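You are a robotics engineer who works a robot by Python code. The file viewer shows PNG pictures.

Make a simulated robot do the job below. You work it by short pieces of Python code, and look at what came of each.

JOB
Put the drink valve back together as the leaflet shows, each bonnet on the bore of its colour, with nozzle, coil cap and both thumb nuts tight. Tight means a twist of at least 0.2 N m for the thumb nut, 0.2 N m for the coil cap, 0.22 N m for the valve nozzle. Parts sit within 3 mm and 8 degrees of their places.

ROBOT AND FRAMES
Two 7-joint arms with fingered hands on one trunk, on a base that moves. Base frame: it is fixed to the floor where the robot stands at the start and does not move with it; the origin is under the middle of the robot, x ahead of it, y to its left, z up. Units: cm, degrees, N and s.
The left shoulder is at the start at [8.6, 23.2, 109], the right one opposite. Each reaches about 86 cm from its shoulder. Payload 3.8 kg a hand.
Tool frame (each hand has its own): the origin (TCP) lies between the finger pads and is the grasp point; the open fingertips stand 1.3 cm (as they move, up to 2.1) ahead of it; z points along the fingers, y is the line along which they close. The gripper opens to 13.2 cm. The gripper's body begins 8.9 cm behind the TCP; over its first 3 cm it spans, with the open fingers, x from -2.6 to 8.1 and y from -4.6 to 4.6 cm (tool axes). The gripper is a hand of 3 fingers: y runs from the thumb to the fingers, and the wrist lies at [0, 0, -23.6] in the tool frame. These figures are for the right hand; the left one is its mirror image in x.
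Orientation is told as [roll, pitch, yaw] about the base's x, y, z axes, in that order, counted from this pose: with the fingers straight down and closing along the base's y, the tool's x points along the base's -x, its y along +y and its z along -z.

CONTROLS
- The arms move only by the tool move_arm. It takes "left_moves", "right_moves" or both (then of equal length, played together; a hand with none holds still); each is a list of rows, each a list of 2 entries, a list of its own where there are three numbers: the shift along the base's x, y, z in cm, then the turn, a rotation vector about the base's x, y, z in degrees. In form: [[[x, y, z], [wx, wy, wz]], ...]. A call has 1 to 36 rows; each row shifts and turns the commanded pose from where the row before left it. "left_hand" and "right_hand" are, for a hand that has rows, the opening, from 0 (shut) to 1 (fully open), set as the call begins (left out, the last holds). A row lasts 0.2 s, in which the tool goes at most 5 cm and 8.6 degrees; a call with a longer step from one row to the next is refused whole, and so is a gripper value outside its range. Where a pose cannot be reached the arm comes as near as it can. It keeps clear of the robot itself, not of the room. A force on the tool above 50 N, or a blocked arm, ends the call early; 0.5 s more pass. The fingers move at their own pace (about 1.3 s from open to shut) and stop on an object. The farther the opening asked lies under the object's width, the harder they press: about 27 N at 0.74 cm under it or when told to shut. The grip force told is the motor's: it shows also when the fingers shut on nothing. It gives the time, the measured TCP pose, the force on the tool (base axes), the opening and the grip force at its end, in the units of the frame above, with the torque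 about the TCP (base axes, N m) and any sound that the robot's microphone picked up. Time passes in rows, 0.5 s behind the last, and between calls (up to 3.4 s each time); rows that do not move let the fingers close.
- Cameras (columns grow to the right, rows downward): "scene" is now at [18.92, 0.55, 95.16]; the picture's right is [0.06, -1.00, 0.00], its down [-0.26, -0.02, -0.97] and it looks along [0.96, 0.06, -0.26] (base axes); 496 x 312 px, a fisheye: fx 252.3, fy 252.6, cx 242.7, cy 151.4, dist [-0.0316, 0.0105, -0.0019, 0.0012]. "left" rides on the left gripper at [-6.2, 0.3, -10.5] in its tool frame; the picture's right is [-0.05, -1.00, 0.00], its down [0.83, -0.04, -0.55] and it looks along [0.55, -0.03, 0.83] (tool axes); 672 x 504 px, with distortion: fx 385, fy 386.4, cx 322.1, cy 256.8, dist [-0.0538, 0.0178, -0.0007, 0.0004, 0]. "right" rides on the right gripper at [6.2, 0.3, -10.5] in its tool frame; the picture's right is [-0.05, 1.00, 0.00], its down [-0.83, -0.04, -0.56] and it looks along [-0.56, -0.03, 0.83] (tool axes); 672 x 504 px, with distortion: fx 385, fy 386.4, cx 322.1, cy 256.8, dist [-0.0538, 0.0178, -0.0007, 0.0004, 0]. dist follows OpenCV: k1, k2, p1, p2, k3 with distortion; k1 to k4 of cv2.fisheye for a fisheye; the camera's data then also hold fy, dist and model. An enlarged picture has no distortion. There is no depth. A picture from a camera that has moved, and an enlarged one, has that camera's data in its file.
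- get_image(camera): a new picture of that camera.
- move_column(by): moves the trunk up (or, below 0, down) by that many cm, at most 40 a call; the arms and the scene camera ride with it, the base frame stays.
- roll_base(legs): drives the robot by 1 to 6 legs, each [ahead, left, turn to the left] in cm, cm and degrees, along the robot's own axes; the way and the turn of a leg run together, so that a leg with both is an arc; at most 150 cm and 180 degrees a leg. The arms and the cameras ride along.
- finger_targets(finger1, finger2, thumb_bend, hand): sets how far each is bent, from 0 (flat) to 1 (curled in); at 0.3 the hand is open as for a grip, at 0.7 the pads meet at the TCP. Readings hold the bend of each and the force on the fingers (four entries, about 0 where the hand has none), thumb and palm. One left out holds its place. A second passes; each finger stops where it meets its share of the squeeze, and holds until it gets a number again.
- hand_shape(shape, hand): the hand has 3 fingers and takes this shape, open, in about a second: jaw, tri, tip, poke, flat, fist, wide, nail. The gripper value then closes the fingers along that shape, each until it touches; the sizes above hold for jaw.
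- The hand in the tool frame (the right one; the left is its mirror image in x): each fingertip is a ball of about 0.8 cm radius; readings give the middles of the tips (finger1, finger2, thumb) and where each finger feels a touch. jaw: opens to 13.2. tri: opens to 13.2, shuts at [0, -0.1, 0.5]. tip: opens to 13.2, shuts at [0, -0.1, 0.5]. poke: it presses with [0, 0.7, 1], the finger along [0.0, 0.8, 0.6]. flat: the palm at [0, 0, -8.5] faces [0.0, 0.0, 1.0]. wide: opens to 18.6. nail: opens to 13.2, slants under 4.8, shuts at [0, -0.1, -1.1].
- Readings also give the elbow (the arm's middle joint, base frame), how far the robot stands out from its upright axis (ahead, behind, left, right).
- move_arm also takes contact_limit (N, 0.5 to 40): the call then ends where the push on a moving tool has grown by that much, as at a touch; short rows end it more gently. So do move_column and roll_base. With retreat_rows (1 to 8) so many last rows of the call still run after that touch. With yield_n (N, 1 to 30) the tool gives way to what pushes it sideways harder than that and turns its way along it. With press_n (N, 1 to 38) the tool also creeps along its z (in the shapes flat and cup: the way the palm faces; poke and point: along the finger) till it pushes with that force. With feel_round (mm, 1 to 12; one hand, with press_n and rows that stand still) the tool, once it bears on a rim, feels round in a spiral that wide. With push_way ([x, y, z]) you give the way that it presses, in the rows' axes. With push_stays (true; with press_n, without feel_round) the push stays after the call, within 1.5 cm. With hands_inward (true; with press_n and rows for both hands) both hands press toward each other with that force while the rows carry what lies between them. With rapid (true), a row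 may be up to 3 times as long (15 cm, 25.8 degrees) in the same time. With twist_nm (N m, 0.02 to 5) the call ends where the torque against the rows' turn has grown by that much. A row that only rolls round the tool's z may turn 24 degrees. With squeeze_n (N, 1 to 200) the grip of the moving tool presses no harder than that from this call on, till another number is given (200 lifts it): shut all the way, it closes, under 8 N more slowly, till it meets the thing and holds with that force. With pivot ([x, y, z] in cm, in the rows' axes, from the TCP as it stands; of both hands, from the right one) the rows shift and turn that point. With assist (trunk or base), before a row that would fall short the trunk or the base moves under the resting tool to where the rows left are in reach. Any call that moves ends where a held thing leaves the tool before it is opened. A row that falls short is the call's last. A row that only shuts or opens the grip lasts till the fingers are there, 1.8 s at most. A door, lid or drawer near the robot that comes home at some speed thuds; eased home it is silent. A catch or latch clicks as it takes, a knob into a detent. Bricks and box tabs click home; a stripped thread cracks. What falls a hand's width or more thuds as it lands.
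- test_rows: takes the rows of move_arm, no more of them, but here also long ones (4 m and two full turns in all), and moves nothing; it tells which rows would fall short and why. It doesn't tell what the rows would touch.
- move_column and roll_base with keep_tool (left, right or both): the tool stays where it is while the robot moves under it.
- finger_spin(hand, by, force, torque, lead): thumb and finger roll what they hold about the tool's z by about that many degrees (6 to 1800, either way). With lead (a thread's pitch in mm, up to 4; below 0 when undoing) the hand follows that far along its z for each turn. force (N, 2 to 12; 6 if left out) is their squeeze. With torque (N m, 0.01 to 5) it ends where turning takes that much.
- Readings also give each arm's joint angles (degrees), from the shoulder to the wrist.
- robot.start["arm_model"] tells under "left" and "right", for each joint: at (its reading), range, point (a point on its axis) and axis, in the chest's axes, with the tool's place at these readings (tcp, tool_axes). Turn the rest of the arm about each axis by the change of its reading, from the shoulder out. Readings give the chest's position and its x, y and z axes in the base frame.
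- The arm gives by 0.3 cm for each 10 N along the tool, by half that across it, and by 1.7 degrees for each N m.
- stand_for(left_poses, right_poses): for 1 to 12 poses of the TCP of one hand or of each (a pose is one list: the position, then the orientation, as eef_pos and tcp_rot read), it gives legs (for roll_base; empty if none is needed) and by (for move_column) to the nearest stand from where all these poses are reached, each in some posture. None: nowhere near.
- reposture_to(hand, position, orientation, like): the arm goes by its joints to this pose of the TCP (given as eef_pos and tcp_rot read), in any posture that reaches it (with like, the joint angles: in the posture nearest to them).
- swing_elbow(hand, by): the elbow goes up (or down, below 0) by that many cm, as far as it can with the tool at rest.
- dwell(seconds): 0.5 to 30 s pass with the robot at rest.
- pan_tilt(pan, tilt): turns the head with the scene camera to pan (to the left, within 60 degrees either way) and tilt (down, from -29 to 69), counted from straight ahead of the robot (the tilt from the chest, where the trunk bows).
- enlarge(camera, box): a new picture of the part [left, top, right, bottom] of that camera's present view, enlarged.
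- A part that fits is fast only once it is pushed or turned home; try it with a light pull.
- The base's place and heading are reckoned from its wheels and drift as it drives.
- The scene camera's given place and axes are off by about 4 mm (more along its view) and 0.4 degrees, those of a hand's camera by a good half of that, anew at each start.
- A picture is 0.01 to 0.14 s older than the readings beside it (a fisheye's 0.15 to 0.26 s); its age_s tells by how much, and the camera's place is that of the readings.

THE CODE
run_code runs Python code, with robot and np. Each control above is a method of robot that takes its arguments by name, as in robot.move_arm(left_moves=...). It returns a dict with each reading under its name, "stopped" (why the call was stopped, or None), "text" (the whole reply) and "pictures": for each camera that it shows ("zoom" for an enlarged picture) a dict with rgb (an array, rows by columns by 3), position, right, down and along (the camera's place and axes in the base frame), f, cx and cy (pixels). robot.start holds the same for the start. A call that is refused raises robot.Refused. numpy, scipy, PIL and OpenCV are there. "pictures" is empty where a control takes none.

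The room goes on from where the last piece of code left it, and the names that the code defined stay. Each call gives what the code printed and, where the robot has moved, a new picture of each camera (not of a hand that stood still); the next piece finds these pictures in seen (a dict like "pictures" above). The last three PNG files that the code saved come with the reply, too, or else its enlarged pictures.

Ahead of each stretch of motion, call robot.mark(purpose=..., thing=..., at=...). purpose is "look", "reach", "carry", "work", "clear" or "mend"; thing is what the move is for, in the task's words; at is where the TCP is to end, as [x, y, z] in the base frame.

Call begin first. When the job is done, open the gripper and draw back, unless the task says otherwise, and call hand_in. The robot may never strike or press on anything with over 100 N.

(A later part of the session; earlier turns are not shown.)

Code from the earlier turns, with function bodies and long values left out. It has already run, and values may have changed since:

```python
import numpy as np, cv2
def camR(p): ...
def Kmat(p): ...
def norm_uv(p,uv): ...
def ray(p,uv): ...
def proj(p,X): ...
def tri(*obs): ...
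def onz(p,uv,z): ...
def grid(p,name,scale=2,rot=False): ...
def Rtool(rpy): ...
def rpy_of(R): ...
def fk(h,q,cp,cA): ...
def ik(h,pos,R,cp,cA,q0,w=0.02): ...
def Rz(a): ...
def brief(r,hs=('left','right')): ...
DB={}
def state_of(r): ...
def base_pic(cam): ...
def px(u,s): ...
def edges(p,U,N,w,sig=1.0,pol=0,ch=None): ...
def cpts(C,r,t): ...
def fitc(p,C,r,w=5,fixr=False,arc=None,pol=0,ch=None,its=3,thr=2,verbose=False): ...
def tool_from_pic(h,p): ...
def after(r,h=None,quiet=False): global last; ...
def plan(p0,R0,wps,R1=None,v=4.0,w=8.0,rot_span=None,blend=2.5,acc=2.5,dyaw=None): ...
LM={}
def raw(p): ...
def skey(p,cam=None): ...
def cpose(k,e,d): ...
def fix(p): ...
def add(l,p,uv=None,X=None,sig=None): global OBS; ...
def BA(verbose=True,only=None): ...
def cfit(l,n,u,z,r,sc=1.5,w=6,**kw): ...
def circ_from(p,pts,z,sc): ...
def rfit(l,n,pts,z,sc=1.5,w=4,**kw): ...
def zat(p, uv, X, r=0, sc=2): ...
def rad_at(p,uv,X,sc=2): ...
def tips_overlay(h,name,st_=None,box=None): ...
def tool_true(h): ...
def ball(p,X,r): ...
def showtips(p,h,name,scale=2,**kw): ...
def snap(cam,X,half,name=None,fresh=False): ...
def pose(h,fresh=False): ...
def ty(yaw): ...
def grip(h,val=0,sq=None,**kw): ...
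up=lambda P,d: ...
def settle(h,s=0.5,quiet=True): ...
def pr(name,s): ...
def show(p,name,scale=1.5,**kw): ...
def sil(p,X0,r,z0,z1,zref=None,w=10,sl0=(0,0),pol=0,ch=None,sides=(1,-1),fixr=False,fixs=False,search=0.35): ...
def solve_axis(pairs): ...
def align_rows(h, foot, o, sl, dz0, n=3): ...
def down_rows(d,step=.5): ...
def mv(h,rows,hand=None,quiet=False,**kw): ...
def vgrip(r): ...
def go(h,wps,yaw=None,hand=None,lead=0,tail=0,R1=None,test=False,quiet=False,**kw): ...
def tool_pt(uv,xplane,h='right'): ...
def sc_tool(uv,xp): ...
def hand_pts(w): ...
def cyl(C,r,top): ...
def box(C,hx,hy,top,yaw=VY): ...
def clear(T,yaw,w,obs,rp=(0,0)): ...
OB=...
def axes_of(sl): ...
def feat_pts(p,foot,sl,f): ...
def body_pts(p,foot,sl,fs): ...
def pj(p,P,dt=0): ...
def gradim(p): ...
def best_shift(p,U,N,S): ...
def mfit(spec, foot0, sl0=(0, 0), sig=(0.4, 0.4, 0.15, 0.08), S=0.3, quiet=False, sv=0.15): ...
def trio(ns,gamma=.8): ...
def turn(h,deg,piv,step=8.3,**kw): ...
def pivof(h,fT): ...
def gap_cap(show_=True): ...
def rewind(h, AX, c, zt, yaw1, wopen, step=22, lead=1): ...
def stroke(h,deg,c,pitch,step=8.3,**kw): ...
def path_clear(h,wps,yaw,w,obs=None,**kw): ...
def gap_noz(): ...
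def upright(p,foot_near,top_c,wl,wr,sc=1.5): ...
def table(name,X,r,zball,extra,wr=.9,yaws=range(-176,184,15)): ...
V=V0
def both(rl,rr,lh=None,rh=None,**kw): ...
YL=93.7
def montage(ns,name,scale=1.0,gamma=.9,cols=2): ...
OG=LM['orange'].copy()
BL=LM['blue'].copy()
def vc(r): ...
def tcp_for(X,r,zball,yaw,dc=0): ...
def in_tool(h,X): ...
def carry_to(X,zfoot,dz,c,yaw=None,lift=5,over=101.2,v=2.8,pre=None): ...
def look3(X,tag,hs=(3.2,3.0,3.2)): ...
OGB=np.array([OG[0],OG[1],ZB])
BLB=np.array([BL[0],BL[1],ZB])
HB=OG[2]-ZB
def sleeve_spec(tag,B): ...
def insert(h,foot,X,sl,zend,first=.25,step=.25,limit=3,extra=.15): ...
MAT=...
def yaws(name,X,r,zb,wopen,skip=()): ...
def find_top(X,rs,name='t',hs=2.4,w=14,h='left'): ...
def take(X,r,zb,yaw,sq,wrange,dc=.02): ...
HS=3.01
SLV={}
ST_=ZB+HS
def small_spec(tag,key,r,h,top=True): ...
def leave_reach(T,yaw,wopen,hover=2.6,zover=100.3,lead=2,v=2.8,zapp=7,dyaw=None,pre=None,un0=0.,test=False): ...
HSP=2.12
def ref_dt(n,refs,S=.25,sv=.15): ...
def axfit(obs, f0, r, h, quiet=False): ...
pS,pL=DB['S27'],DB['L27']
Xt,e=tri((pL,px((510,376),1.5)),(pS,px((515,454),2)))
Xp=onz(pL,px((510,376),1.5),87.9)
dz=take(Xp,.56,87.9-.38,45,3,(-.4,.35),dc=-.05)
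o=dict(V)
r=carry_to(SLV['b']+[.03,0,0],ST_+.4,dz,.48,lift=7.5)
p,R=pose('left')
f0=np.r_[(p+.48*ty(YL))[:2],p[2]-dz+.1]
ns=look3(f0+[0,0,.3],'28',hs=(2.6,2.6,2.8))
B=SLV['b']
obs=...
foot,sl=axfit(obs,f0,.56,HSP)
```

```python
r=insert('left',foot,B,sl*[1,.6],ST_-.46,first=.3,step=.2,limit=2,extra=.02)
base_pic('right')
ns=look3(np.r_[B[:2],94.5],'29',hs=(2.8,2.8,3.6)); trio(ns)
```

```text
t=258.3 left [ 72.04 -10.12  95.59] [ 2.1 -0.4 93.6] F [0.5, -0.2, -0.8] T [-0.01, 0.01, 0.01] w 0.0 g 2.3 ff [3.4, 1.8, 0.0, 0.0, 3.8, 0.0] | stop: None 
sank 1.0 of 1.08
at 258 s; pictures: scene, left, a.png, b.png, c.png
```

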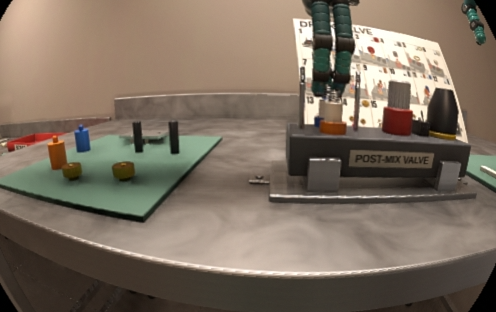

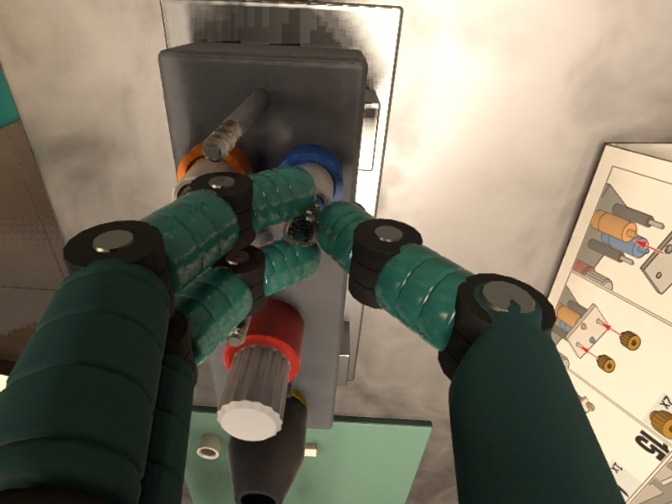

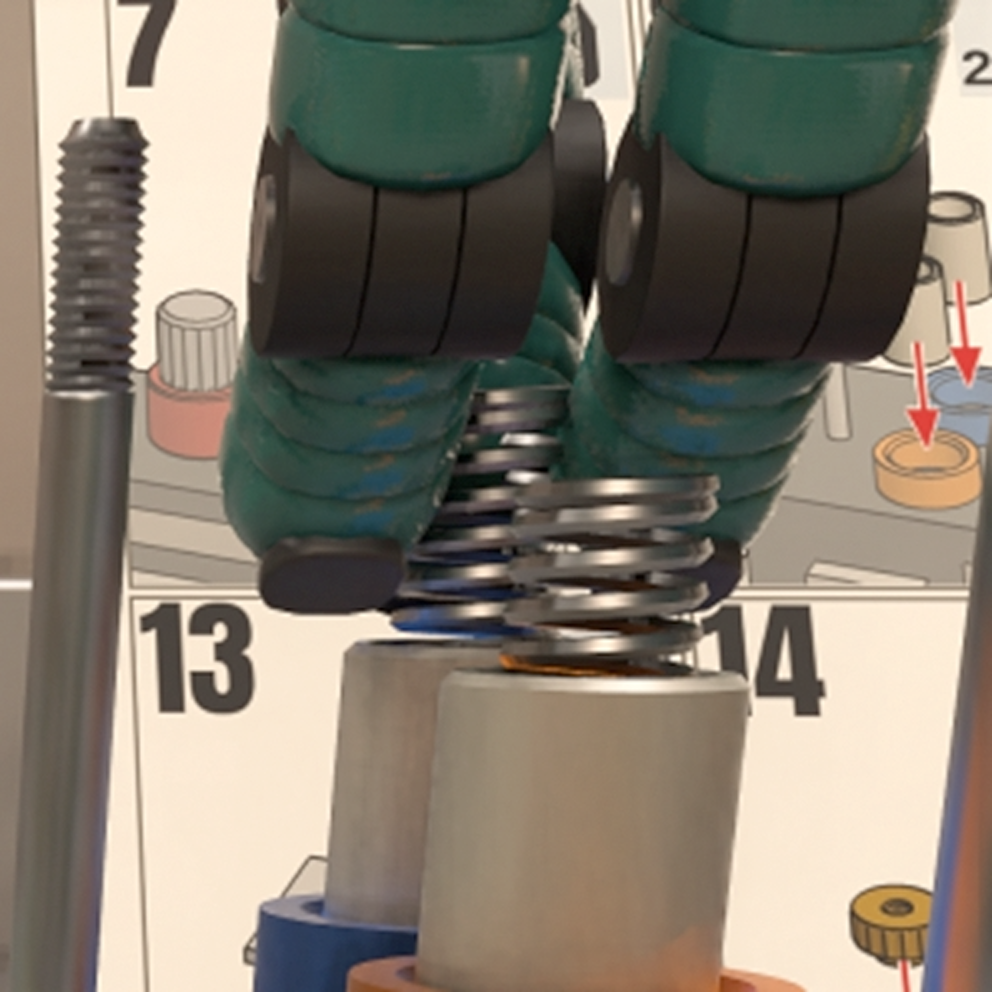

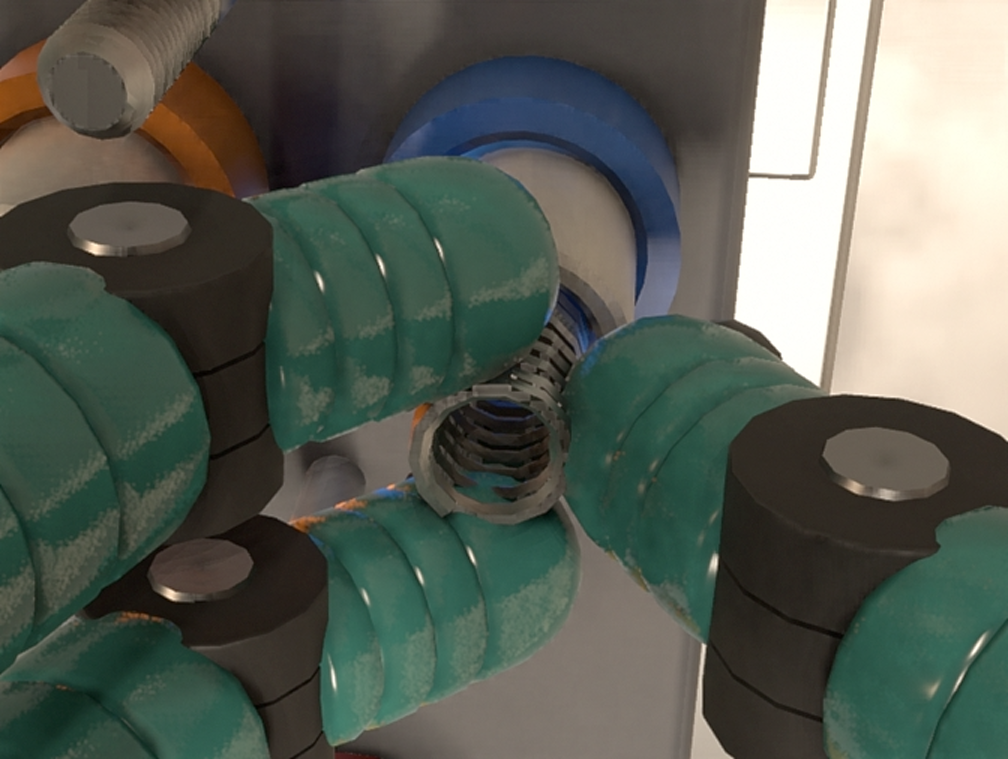

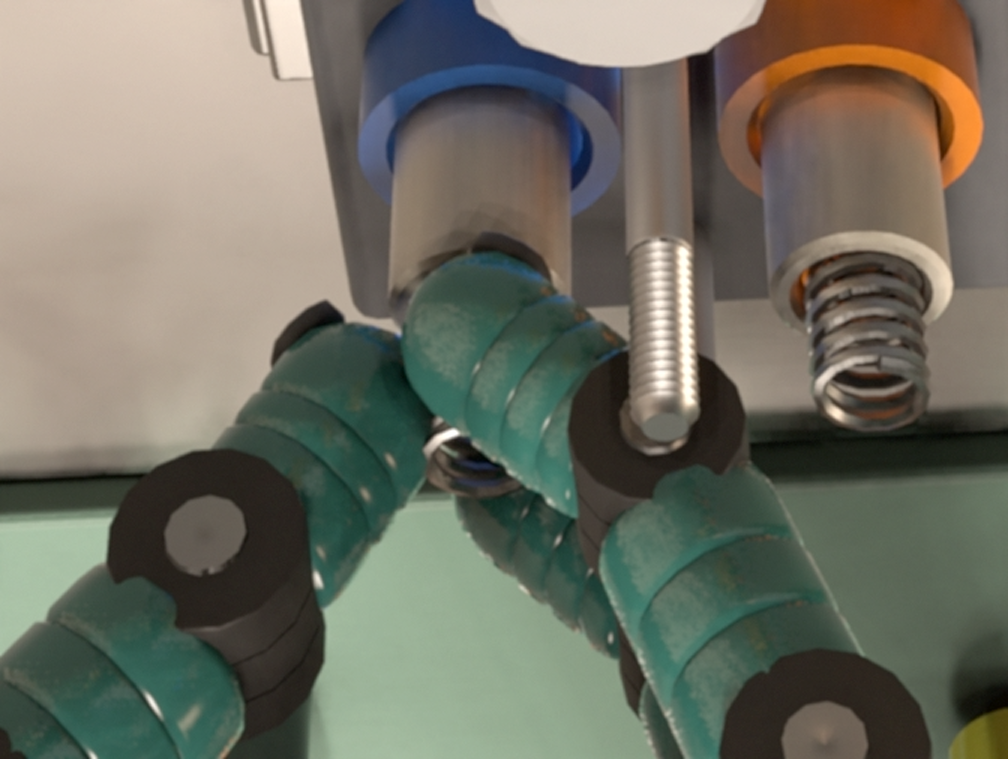

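```python
print(vgrip(1.36))
p,R=pose('left'); rp=rpy_of(R)
o={'sprO':cyl(SLV['o'],.58,95.2),'slvO':cyl(SLV['o'],.91,94.05)}
for w in (1.85,2.6,3.2,3.6): print(w,clear(p-[0,0,.12],rp[2],w,o,rp[:2]),clear(p+[0,0,.3],rp[2],w,o,rp[:2]))
o2=dict(V); o2.update(o)
T=tcp_for(BL,1.36,95.66-.5,YL); print(T)
for w in (2,2.8,3.2,3.6): print('blue seated',w,clear(T,YL,w,o2),clear(T,YL,w,o))
o3=dict(V); o3['bb']=cyl(BL,1.37,95.68); o3['bp']=cyl(BL,.42,96.53)
for yaw in (YL,YL-12,YL+12,-86.3):
  for hh in (.6,.9,1.2,1.5):
    T=tcp_for(OG,1.36,95.66-.4+hh,yaw); print('orange',yaw,hh,[clear(T,yaw,w,o3) for w in (2,2.8,3.2)])
```

```text
(np.float64(0.22441540453325148), np.float64(2.271169190933497))
1.85 (0.97, 'sprO') (1.23, 'sprO')
2.6 (0.78, 'sprO') (0.99, 'sprO')
3.2 (0.6, 'sprO') (0.82, 'sprO')
3.6 (0.48, 'sprO') (0.68, 'sprO')
[ 71.566 -10.107  95.61 ]
blue seated 2 (0.66, 'sprO') (0.66, 'sprO')
blue seated 2.8 (0.42, 'sprO') (0.42, 'sprO')
blue seated 3.2 (0.32, 'sprO') (0.32, 'sprO')
blue seated 3.6 (0.22, 'sprO') (0.22, 'sprO')
orange 93.7 0.6 [(-0.57, 'bb'), (-0.77, 'bb'), (-0.77, 'bb')]
orange 93.7 0.9 [(-0.46, 'bb'), (-0.47, 'bb'), (-0.47, 'bb')]
orange 93.7 1.2 [(-0.17, 'bb'), (-0.17, 'bb'), (-0.32, 'bp')]
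orange 93.7 1.5 [(0.13, 'bb'), (-0.06, 'bp'), (-0.25, 'bp')]
orange 81.7 0.6 [(-0.48, 'bb'), (-0.67, 'bb'), (-0.74, 'bb')]
orange 81.7 0.9 [(-0.3, 'bb'), (-0.47, 'bb'), (-0.47, 'bb')]
orange 81.7 1.2 [(-0.16, 'bb'), (-0.17, 'bb'), (-0.17, 'bb')]
orange 81.7 1.5 [(0.13, 'bb'), (0.1, 'bp'), (-0.05, 'bp')]
orange 105.7 0.6 [(-0.49, 'bb'), (-0.67, 'bb'), (-0.77, 'bb')]
orange 105.7 0.9 [(-0.32, 'bb'), (-0.47, 'bb'), (-0.47, 'bb')]
orange 105.7 1.2 [(-0.17, 'bb'), (-0.17, 'bb'), (-0.17, 'bb')]
orange 105.7 1.5 [(0.13, 'bb'), (0.08, 'bp'), (-0.08, 'bp')]
orange -86.3 0.6 [(0.11, 'bb'), (-0.13, 'bb'), (-0.25, 'bb')]
orange -86.3 0.9 [(0.3, 'bb'), (0.02, 'bb'), (-0.11, 'bb')]
orange -86.3 1.2 [(0.47, 'bb'), (0.2, 'bb'), (0.05, 'bb')]
orange -86.3 1.5 [(0.62, 'bb'), (0.34, 'bb'), (0.23, 'bb')]
at 258 s; pictures: none, as the robot has not moved
```

```python
o4=dict(V); o4['sprB']=cyl(SLV['b'],.6,95.2); o4['slvB']=cyl(SLV['b'],.91,94.05)
for yaw in (YL-25,YL-18,YL-10,YL,YL+18):
  for hh in (0,.3,.6):
    T=tcp_for(OG,1.36,95.66-.4+hh,yaw); print('orange first',round(yaw),hh,[clear(T,yaw,w,o4) for w in (2,2.7,3.1)])
o5=dict(V); o5['ob']=cyl(OG,1.37,95.68); o5['op']=cyl(OG,.42,96.53)
for hh in (.5,.8,1.1,1.4):
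    T=tcp_for(BL,1.36,95.66-.4+hh,YL); print('blue second',hh,[clear(T,YL,w,o5) for w in (2,2.6,3.0)])
```

```text
orange first 69 0 [(0.57, 'sprB'), (0.39, 'sprB'), (0.3, 'sprB')]
orange first 69 0.3 [(0.59, 'studR'), (0.44, 'sprB'), (0.36, 'sprB')]
orange first 69 0.6 [(0.59, 'studR'), (0.56, 'sprB'), (0.49, 'sprB')]
orange first 76 0 [(0.37, 'sprB'), (0.14, 'sprB'), (0.02, 'sprB')]
orange first 76 0.3 [(0.45, 'sprB'), (0.22, 'sprB'), (0.1, 'sprB')]
orange first 76 0.6 [(0.57, 'sprB'), (0.36, 'sprB'), (0.26, 'sprB')]
orange first 84 0 [(0.2, 'sprB'), (-0.07, 'sprB'), (-0.24, 'sprB')]
orange first 84 0.3 [(0.31, 'sprB'), (0.02, 'sprB'), (-0.13, 'sprB')]
orange first 84 0.6 [(0.44, 'sprB'), (0.19, 'sprB'), (0.04, 'sprB')]
orange first 94 0 [(0.12, 'sprB'), (-0.19, 'sprB'), (-0.38, 'sprB')]
orange first 94 0.3 [(0.23, 'sprB'), (-0.09, 'sprB'), (-0.25, 'sprB')]
orange first 94 0.6 [(0.36, 'sprB'), (0.01, 'sprB'), (-0.18, 'sprB')]
orange first 112 0 [(0.33, 'sprB'), (0.09, 'sprB'), (-0.05, 'sprB')]
orange first 112 0.3 [(0.42, 'sprB'), (0.17, 'sprB'), (0.04, 'sprB')]
orange first 112 0.6 [(0.54, 'sprB'), (0.31, 'sprB'), (0.21, 'sprB')]
blue second 0.5 [(0.07, 'ob'), (-0.14, 'ob'), (-0.25, 'ob')]
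blue second 0.8 [(0.23, 'ob'), (0.05, 'ob'), (-0.1, 'ob')]
blue second 1.1 [(0.41, 'ob'), (0.2, 'ob'), (0.08, 'ob')]
blue second 1.4 [(0.58, 'ob'), (0.35, 'ob'), (0.22, 'ob')]
at 258 s; pictures: none, as the robot has not moved
```

```python
RBN=1.36
X=np.array([64.48,24.57,89.35]); YO=70.
yaws('obon',X,RBN,X[2]-.45,3.4,skip=('opin',))
r=mv('left',down_rows(.13),contact_limit=2)
T=tcp_for(X,RBN,X[2]-.45,YO)
robot.mark(purpose='reach',thing='orange bonnet',at=T.round(1).tolist())
r=leave_reach(T,YO,3.4,un0=.08,zapp=7.,hover=2.9)
base_pic('right')
snap('right',np.r_[SLV['o'][:2],93.5]+[1.8,0,0],4,'R30'); show(DB['R30'],'b.png',1.5,gamma=.8)
snap('left',X-[0,0,.8],3,'L30'); show(DB['L30'],'a.png',1.5,gamma=.8);
snap('scene',X-[0,0,.6],4,'S30'); show(DB['S30'],'c.png',2,gamma=.8);
```

```text
obon -86:3.3 -71:3.6 -56:3.3 -41:2.8 -26:2.6 -11:2.7 4:3.1 19:3.6 34:4.2 49:5.0 64:4.8 79:4.1 94:3.5 109:3.1 124:2.9 139:2.8 154:3.0 169:2.9
t=258.8 left [ 72.   -10.11  95.44] [ 2.2 -0.4 93.5] F [0.0, 0.5, 0.3] T [0.01, 0.0, 0.06] w 0.0 g 3.1 ff [3.2, 1.7, 0.0, 0.1, 3.7, 0.0] | stop: None 
t=264.2 left [64.59 24.63 92.28] [ 0.3 -0.4 70.5] F [-0.4, -0.5, 0.1] T [0.05, 0.02, -0.04] w 3.52 g 0.1 ff [0.0, 0.0, 0.0, 0.0, 0.0, 0.0] | stop: None
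at 264 s; pictures: scene, left, b.png, a.png, c.png
```

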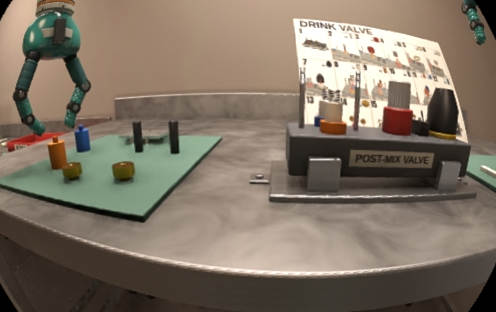

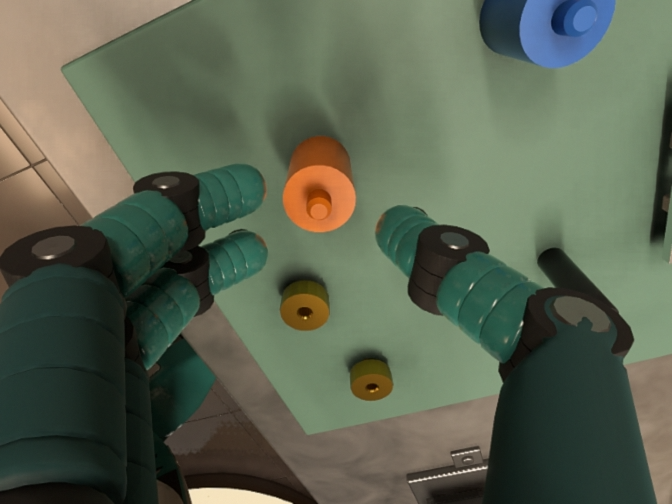

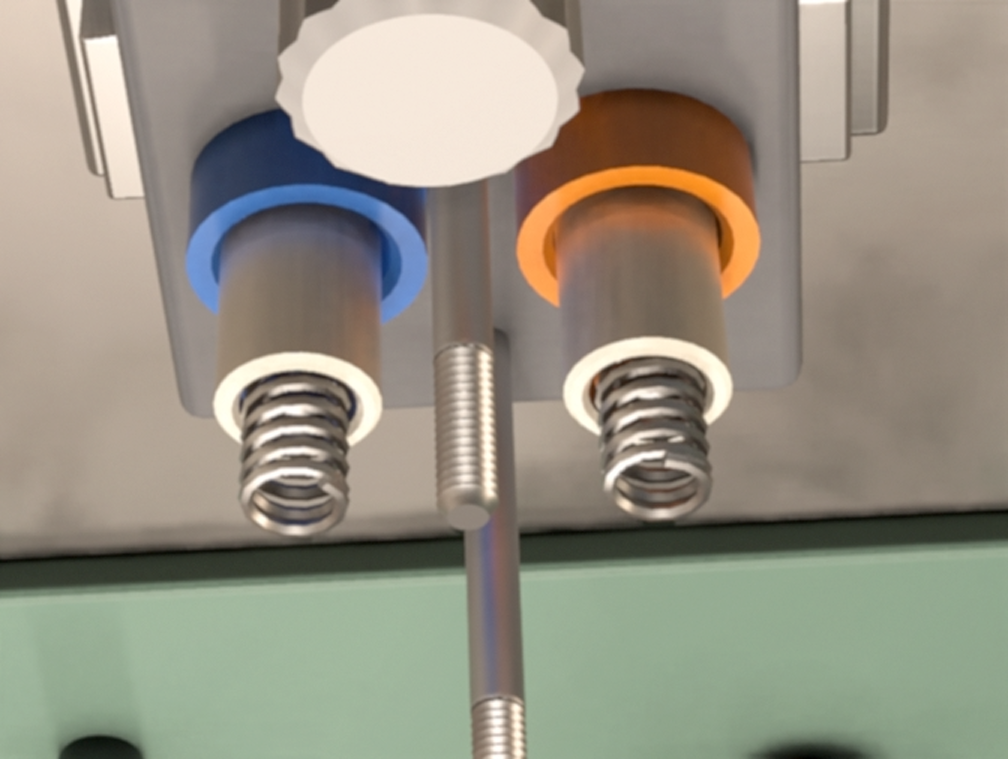

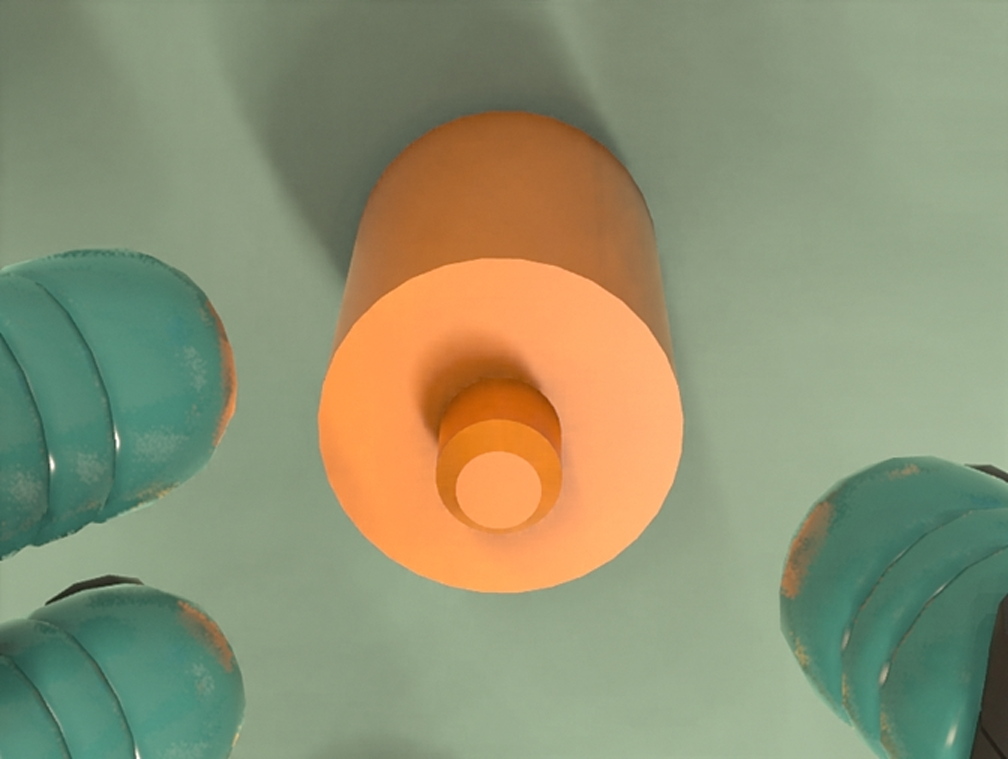

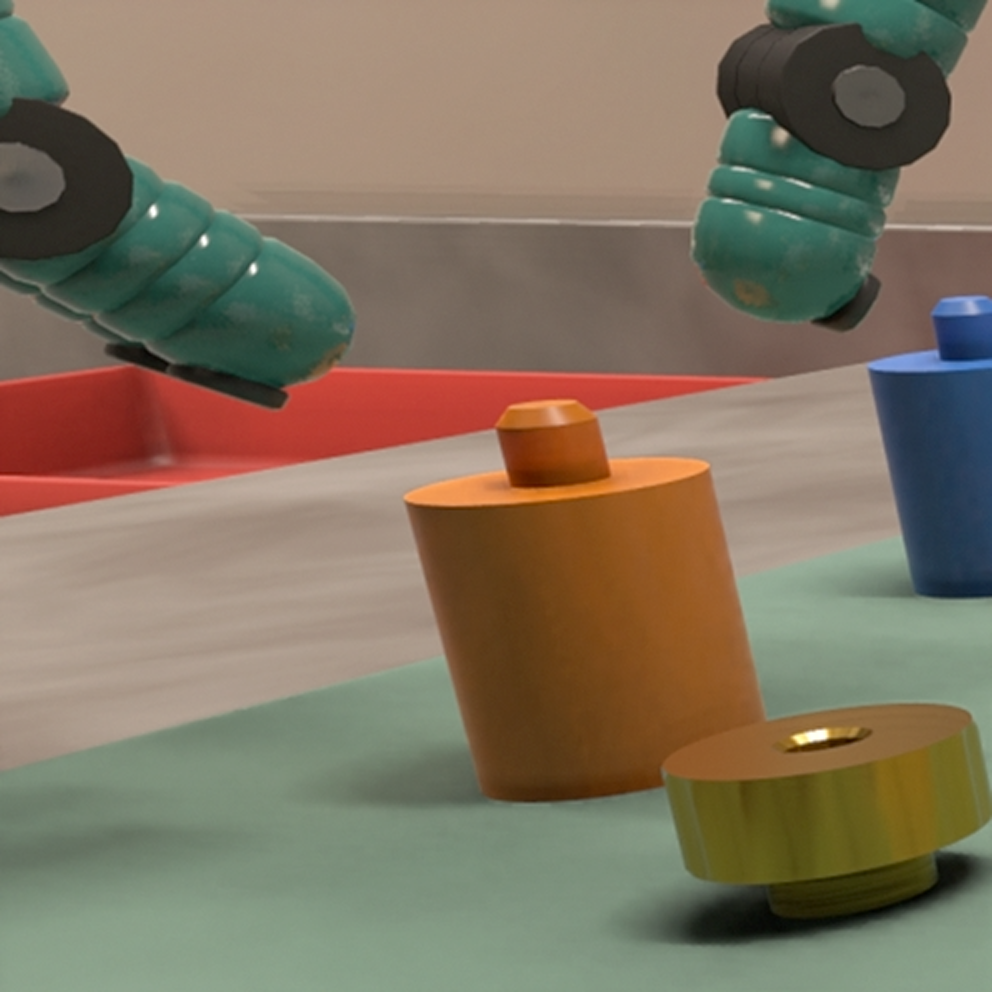

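```python
pS,pL=DB['S30'],DB['L30']
Xt,e=tri((pL,px((499,490),1.5)),(pS,px((543,404),2))); print('pin top',Xt,e)
Xs,e=tri((pL,px((501,421),1.5)),(pS,px((557,482),2))); print('shoulder',Xs,e)
print(fitc(pL,Xs,1.36,w=8)); print('pin',fitc(pL,Xt-[0,0,.22],.45,w=8,arc=[(0,360)]), fitc(pL,Xt,.3,w=6))
print('foot z',zat(pS,(600,795),Xs,1.36), 'pin r',rad_at(pS,(497,428),Xs),rad_at(pS,(597,415),Xs))
snap('left',LM['nutB'],2.5,'L30nb'); snap('left',LM['nutA'],2.5,'L30na'); snap('scene',LM['nutB']-np.array([0,0,.8]),2.5,'S30nb'); snap('scene',LM['nutA']-np.array([0,0,.8]),2.5,'S30na')
show(DB['L30nb'],'a.png',1.5,gamma=.8); show(DB['S30na'],'b.png',2,gamma=.8);
```

```text
pin top [64.399 24.452 90.303] [0.011, 0.011]
shoulder [64.422 24.548 89.354] [0.003, 0.003]
(array([64.384, 24.451, 89.354]), 1.368, 1.0)
pin (array([64.382, 24.453, 90.083]), 0.454, 0.81) (array([64.384, 24.46 , 90.303]), 0.304, 1.0)
foot z 85.827 pin r -0.393 0.491
at 264 s; pictures: a.png, b.png
```

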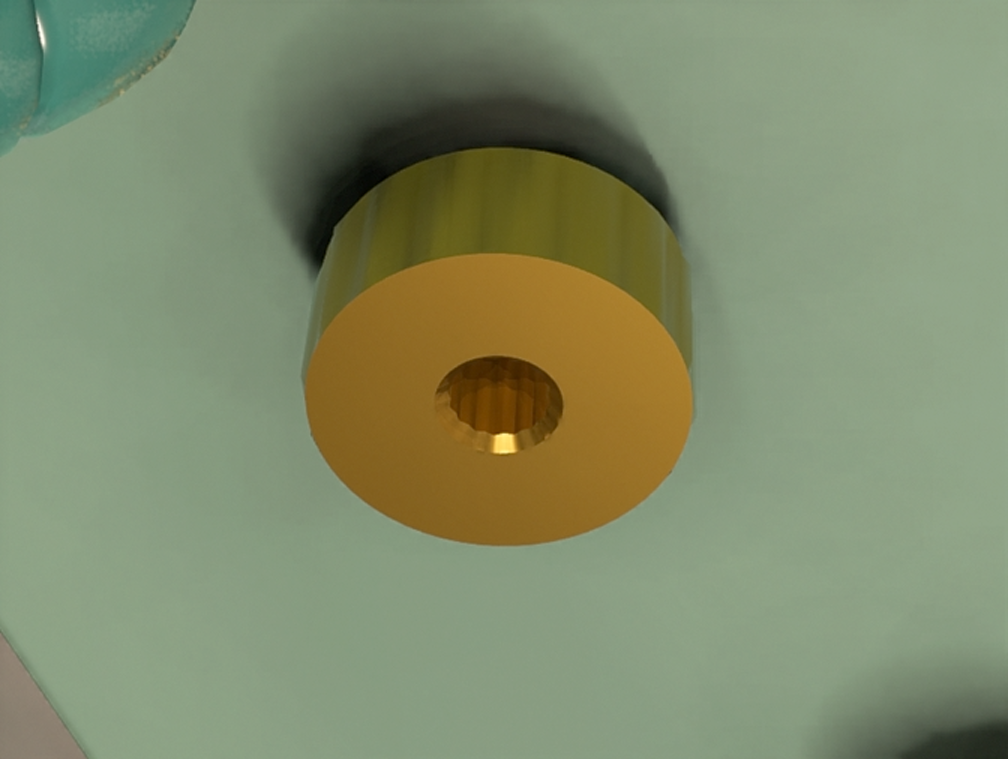

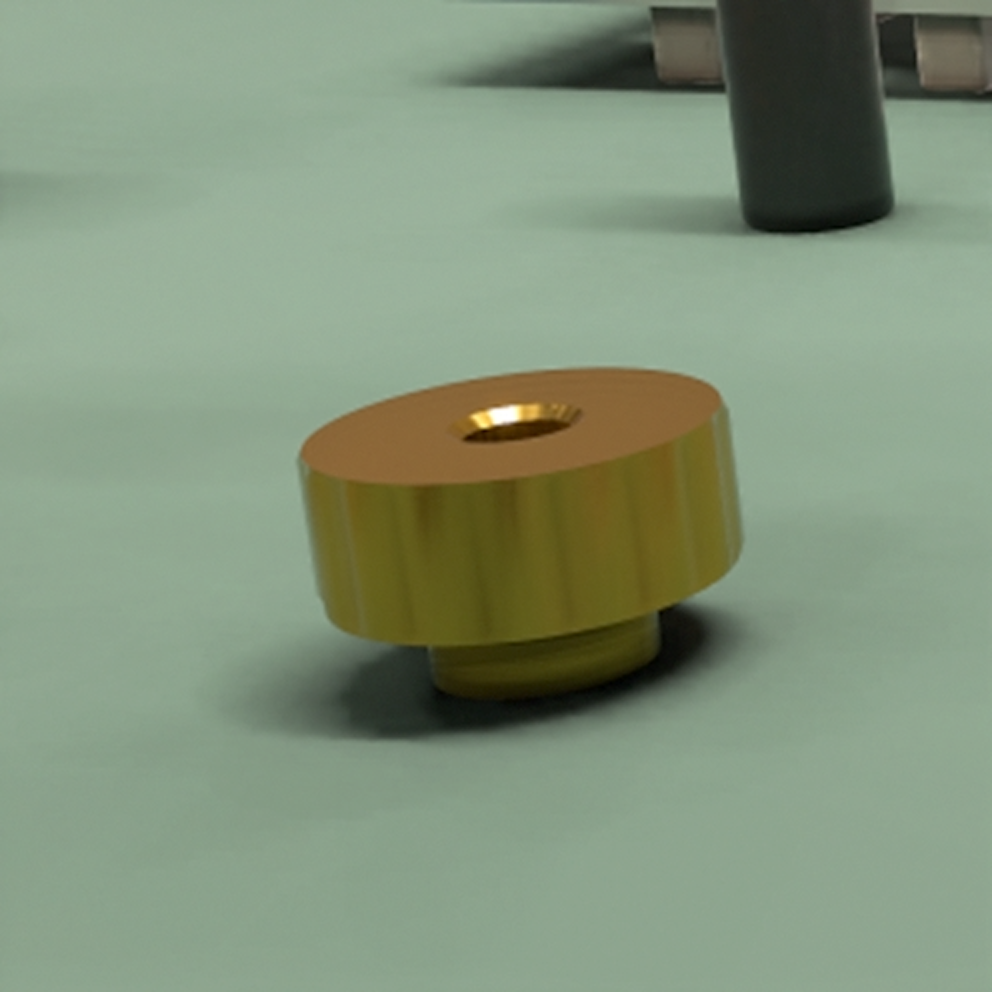

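```python
RBN=1.365; HBN=3.56
Xp=np.array([64.385,24.453,89.354])
dz=take(Xp,RBN,Xp[2]-.5,YO,5,(1.7,2.5),dc=0); print(dz)
MAT.pop('obon'); MAT.pop('opin')
snap('left',Xp,3,'t2'); print(fitc(DB['t2'],Xp+[0,0,.95],.3,w=10)); print(in_tool('left',fitc(DB['t2'],Xp+[0,0,.95],.3,w=10)[0]))
robot.mark(purpose='carry',thing='orange bonnet onto the orange bore',at=[67.85,-10.45,95.6])
r=carry_to(SLV['o'],95.6,dz,vc(RBN),yaw=YO,lift=7.5,over=102.2)
p,R=pose('left'); f0=np.r_[(p+vc(RBN)*ty(YO))[:2],p[2]-dz]
ns=look3(f0+[0,0,.5],'31',hs=(3.6,3.6,4)); trio(ns)
```

```text
t=266.1 left [64.58 24.26 89.16] [ 0.   0.1 70. ] F [-0.4, 0.4, -0.9] T [-0.04, -0.01, -0.02] w 3.52 g 0.0 ff [0.1, 0.0, 0.0, 0.0, 0.1, 0.0] | stop: None 
t=267.6 left [64.58 24.28 89.16] [ 0.   0.1 70.1] F [-0.3, 0.7, -0.3] T [0.0, 0.01, -0.03] w 2.02 g 5.0 ff [1.7, 1.9, 0.1, 0.1, 3.6, 0.0] | stop: None 
  tips [[-1.22, 1.82, 0.46], [1.25, 1.66, 0.54], [-0.02, -1.79, 0.32]] [('left_touch', [[-0.73, 1.26, 0.43], [0.83, 1.11, 0.53], [-0.02, -1.19, 0.36]])]
3.392673093713327
(array([64.361, 24.444, 90.304]), 0.302, 0.93)
[-0.072  0.264 -1.141]
t=271.9 left [ 68.06 -10.41  99.05] [-0.2  0.3 69.4] F [-0.9, 0.1, -0.3] T [0.02, 0.01, 0.03] w 2.03 g 5.1 ff [1.7, 2.0, 0.1, 0.0, 3.8, 0.1] | stop: None
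at 272 s; pictures: scene, left, a.png, b.png, c.png
```

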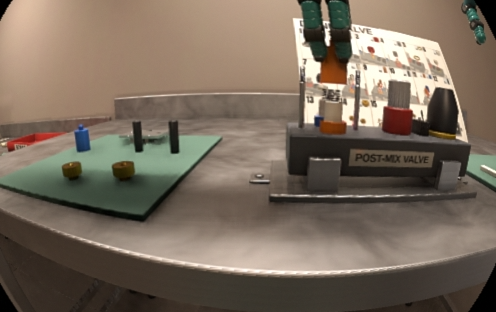

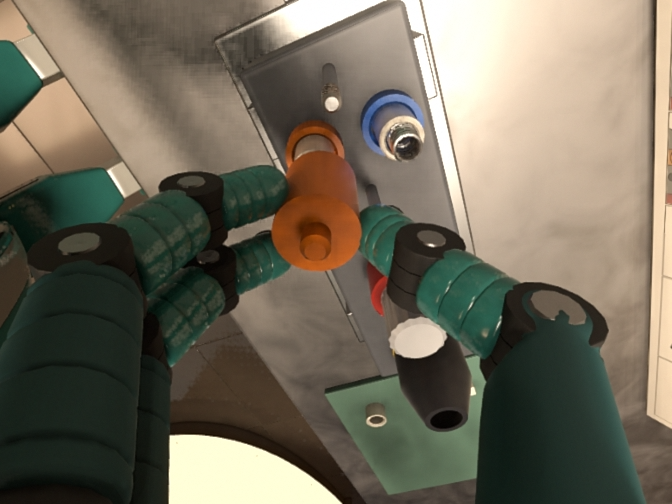

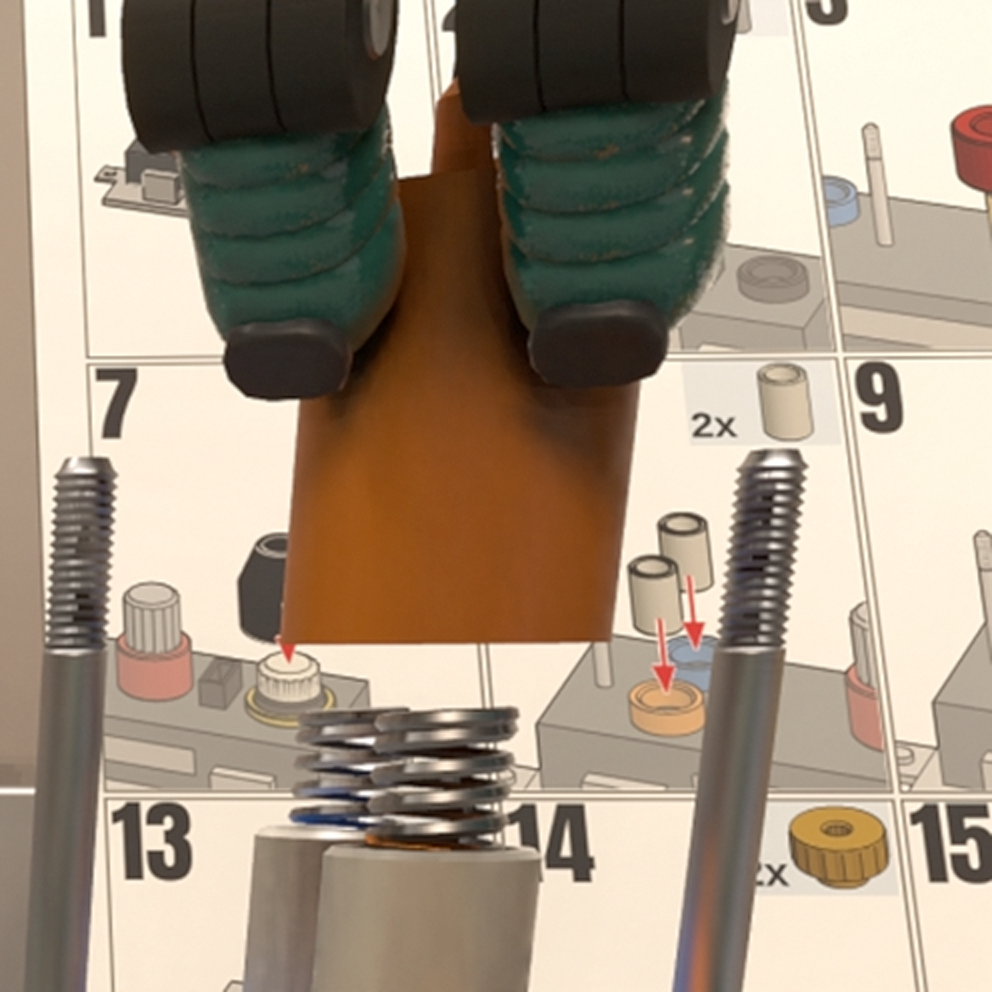

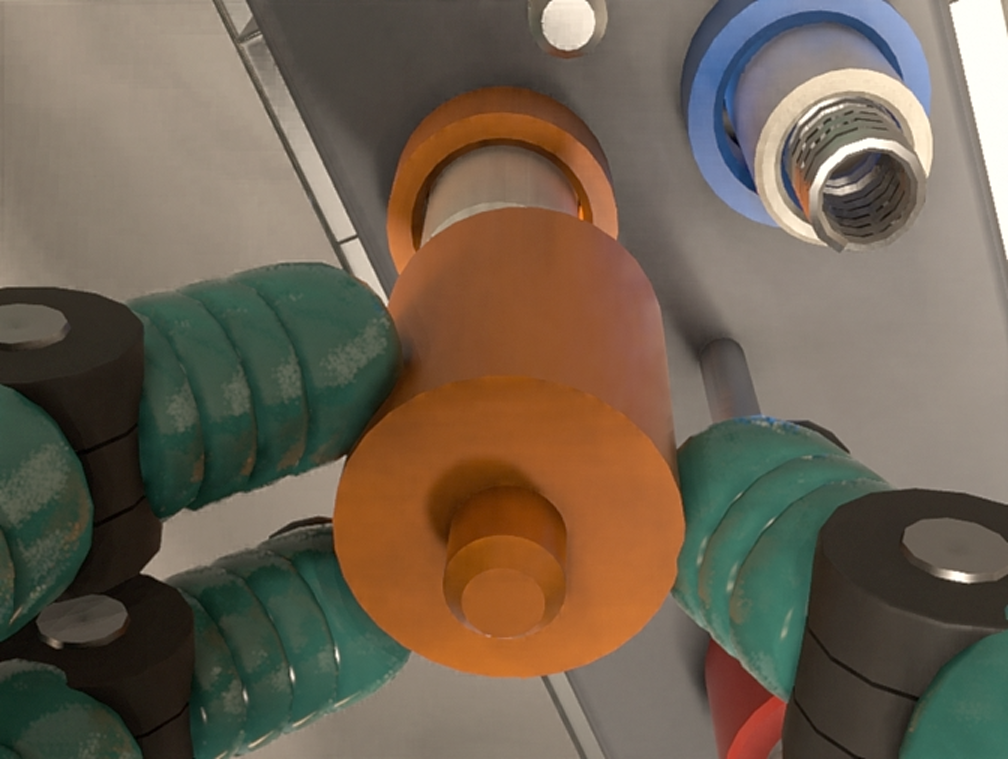

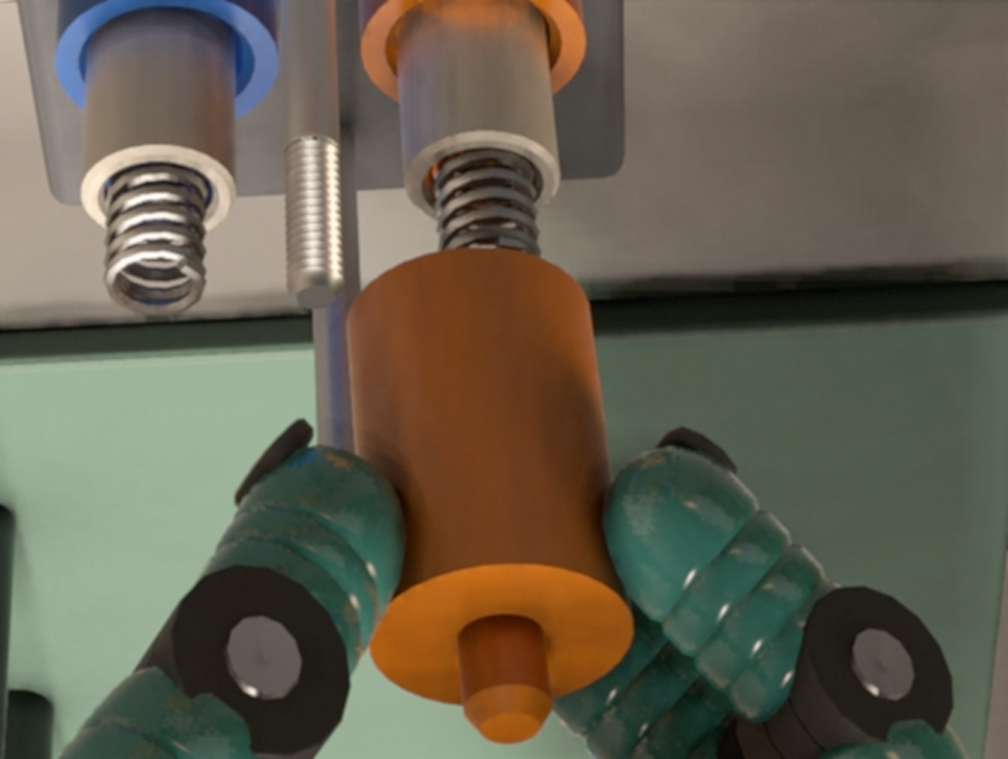

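```python
def bon_spec(tag,key):
    B=SLV[key]; RB={'o':OGB,'b':BLB}[key]
    sref=[(SLV['o'],[('s',.91,1.9,2.85),('c',HS,.84,[(-60,60)])])] if key=='o' else [(B,[('s',.91,1.7,2.85,(-1,)),('c',HS,.84,[(190,250)])])]
    return {'S'+tag:{'part':[('s',RBN,.1,1.8),('c',0,RBN,[(-60,60)])],'ref':sref},
    'L'+tag:{'part':[('c',HBN,RBN,[(-60,60),(130,240)]),('c',0,RBN,[(-60,60)]),('c',HBN+.95,.303,[(0,360)]),('s',RBN,.1,2,(-1,))],'ref':[(RB,[('c',HB,1.365,[(-100,100)])]),(B,[('c',HS-.08,.91,[(10,40)])])]},
    'R'+tag:{'part':[('s',RBN,.1,1.6),('c',0,RBN,[(-70,70)]),('c',HBN,RBN,[(-60,60)])],'ref':[(B,[('s',.91,1.5,2.85),('c',HS-.08,.91,[(60,110),(250,300)])])]}}
spec=bon_spec('31','o')
foot,sl=mfit(spec,f0,(0,0),S=.3); print((foot-SLV['o']).round(3)); trio(ns)
```

```text
foot [ 67.955 -10.329  95.779] +- [0.01 0.01 0.01] tilt [-1.69  0.15] +- [0.1 0.1]
 q [('S31', 'part', 0.98), ('S31', 'ref', 0.92), ('L31', 'part', 0.96), ('L31', 'ref', 0.79), ('R31', 'part', 0.9), ('R31', 'ref', 0.96)] dcam [[-0.26, -0.04, -0.02], [-0.06, -0.05, 0.12], [-0.08, 0.01, -0.03]]
[0.281 0.05  4.746]
at 272 s; pictures: a.png, b.png, c.png
```

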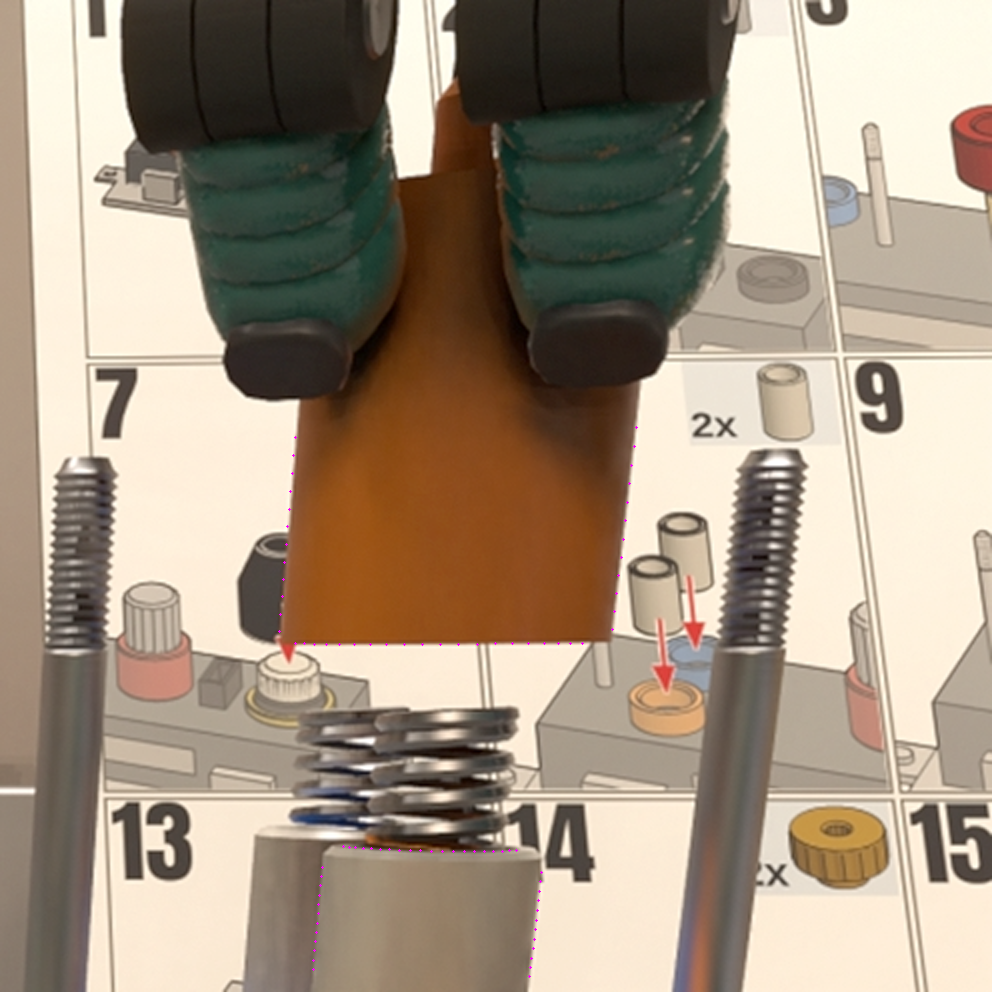

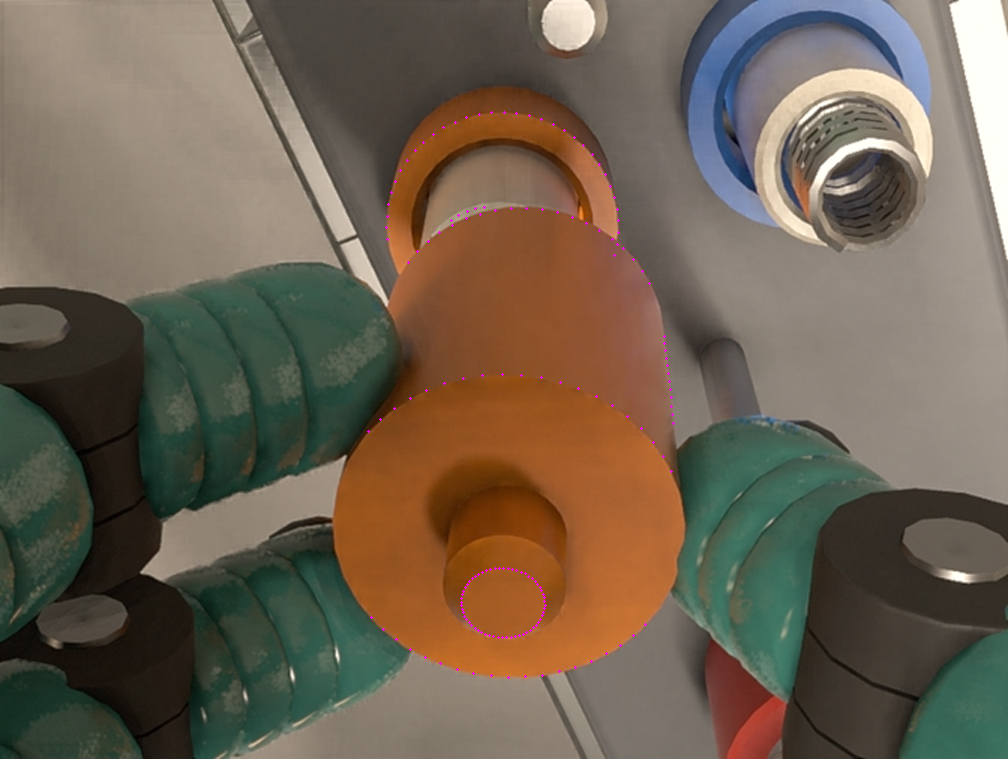

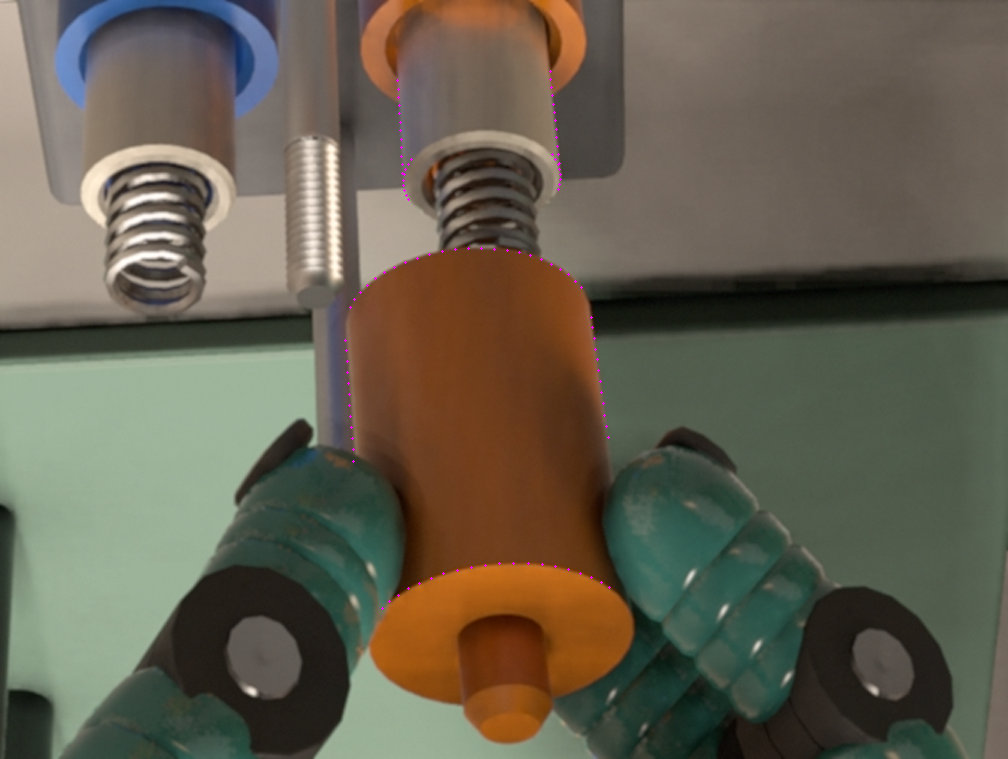

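```python
r=insert('left',foot,SLV['o'],sl,OG[2],first=.5,step=.35,limit=3,extra=.2)
base_pic('right')
ns=look3(np.r_[SLV['o'][:2],94]+[.8,0,0],'32',hs=(3.8,4,4.4)); trio(ns)
```

```text
t=275.1 left [ 67.68 -10.43  95.41] [ 1.6  0.7 69.5] F [0.5, 0.1, 1.1] T [0.02, -0.01, 0.0] w 2.04 g 5.4 ff [2.1, 2.0, 0.0, 0.0, 4.2, 0.0] | stop: stopped in row 12 (left hand): the force on the tool changed by as much as was asked; the commanded pose now lies on the row's line, as far along as the tool got 
sank 3.63 of 3.67
at 275 s; pictures: scene, left, a.png, b.png, c.png
```

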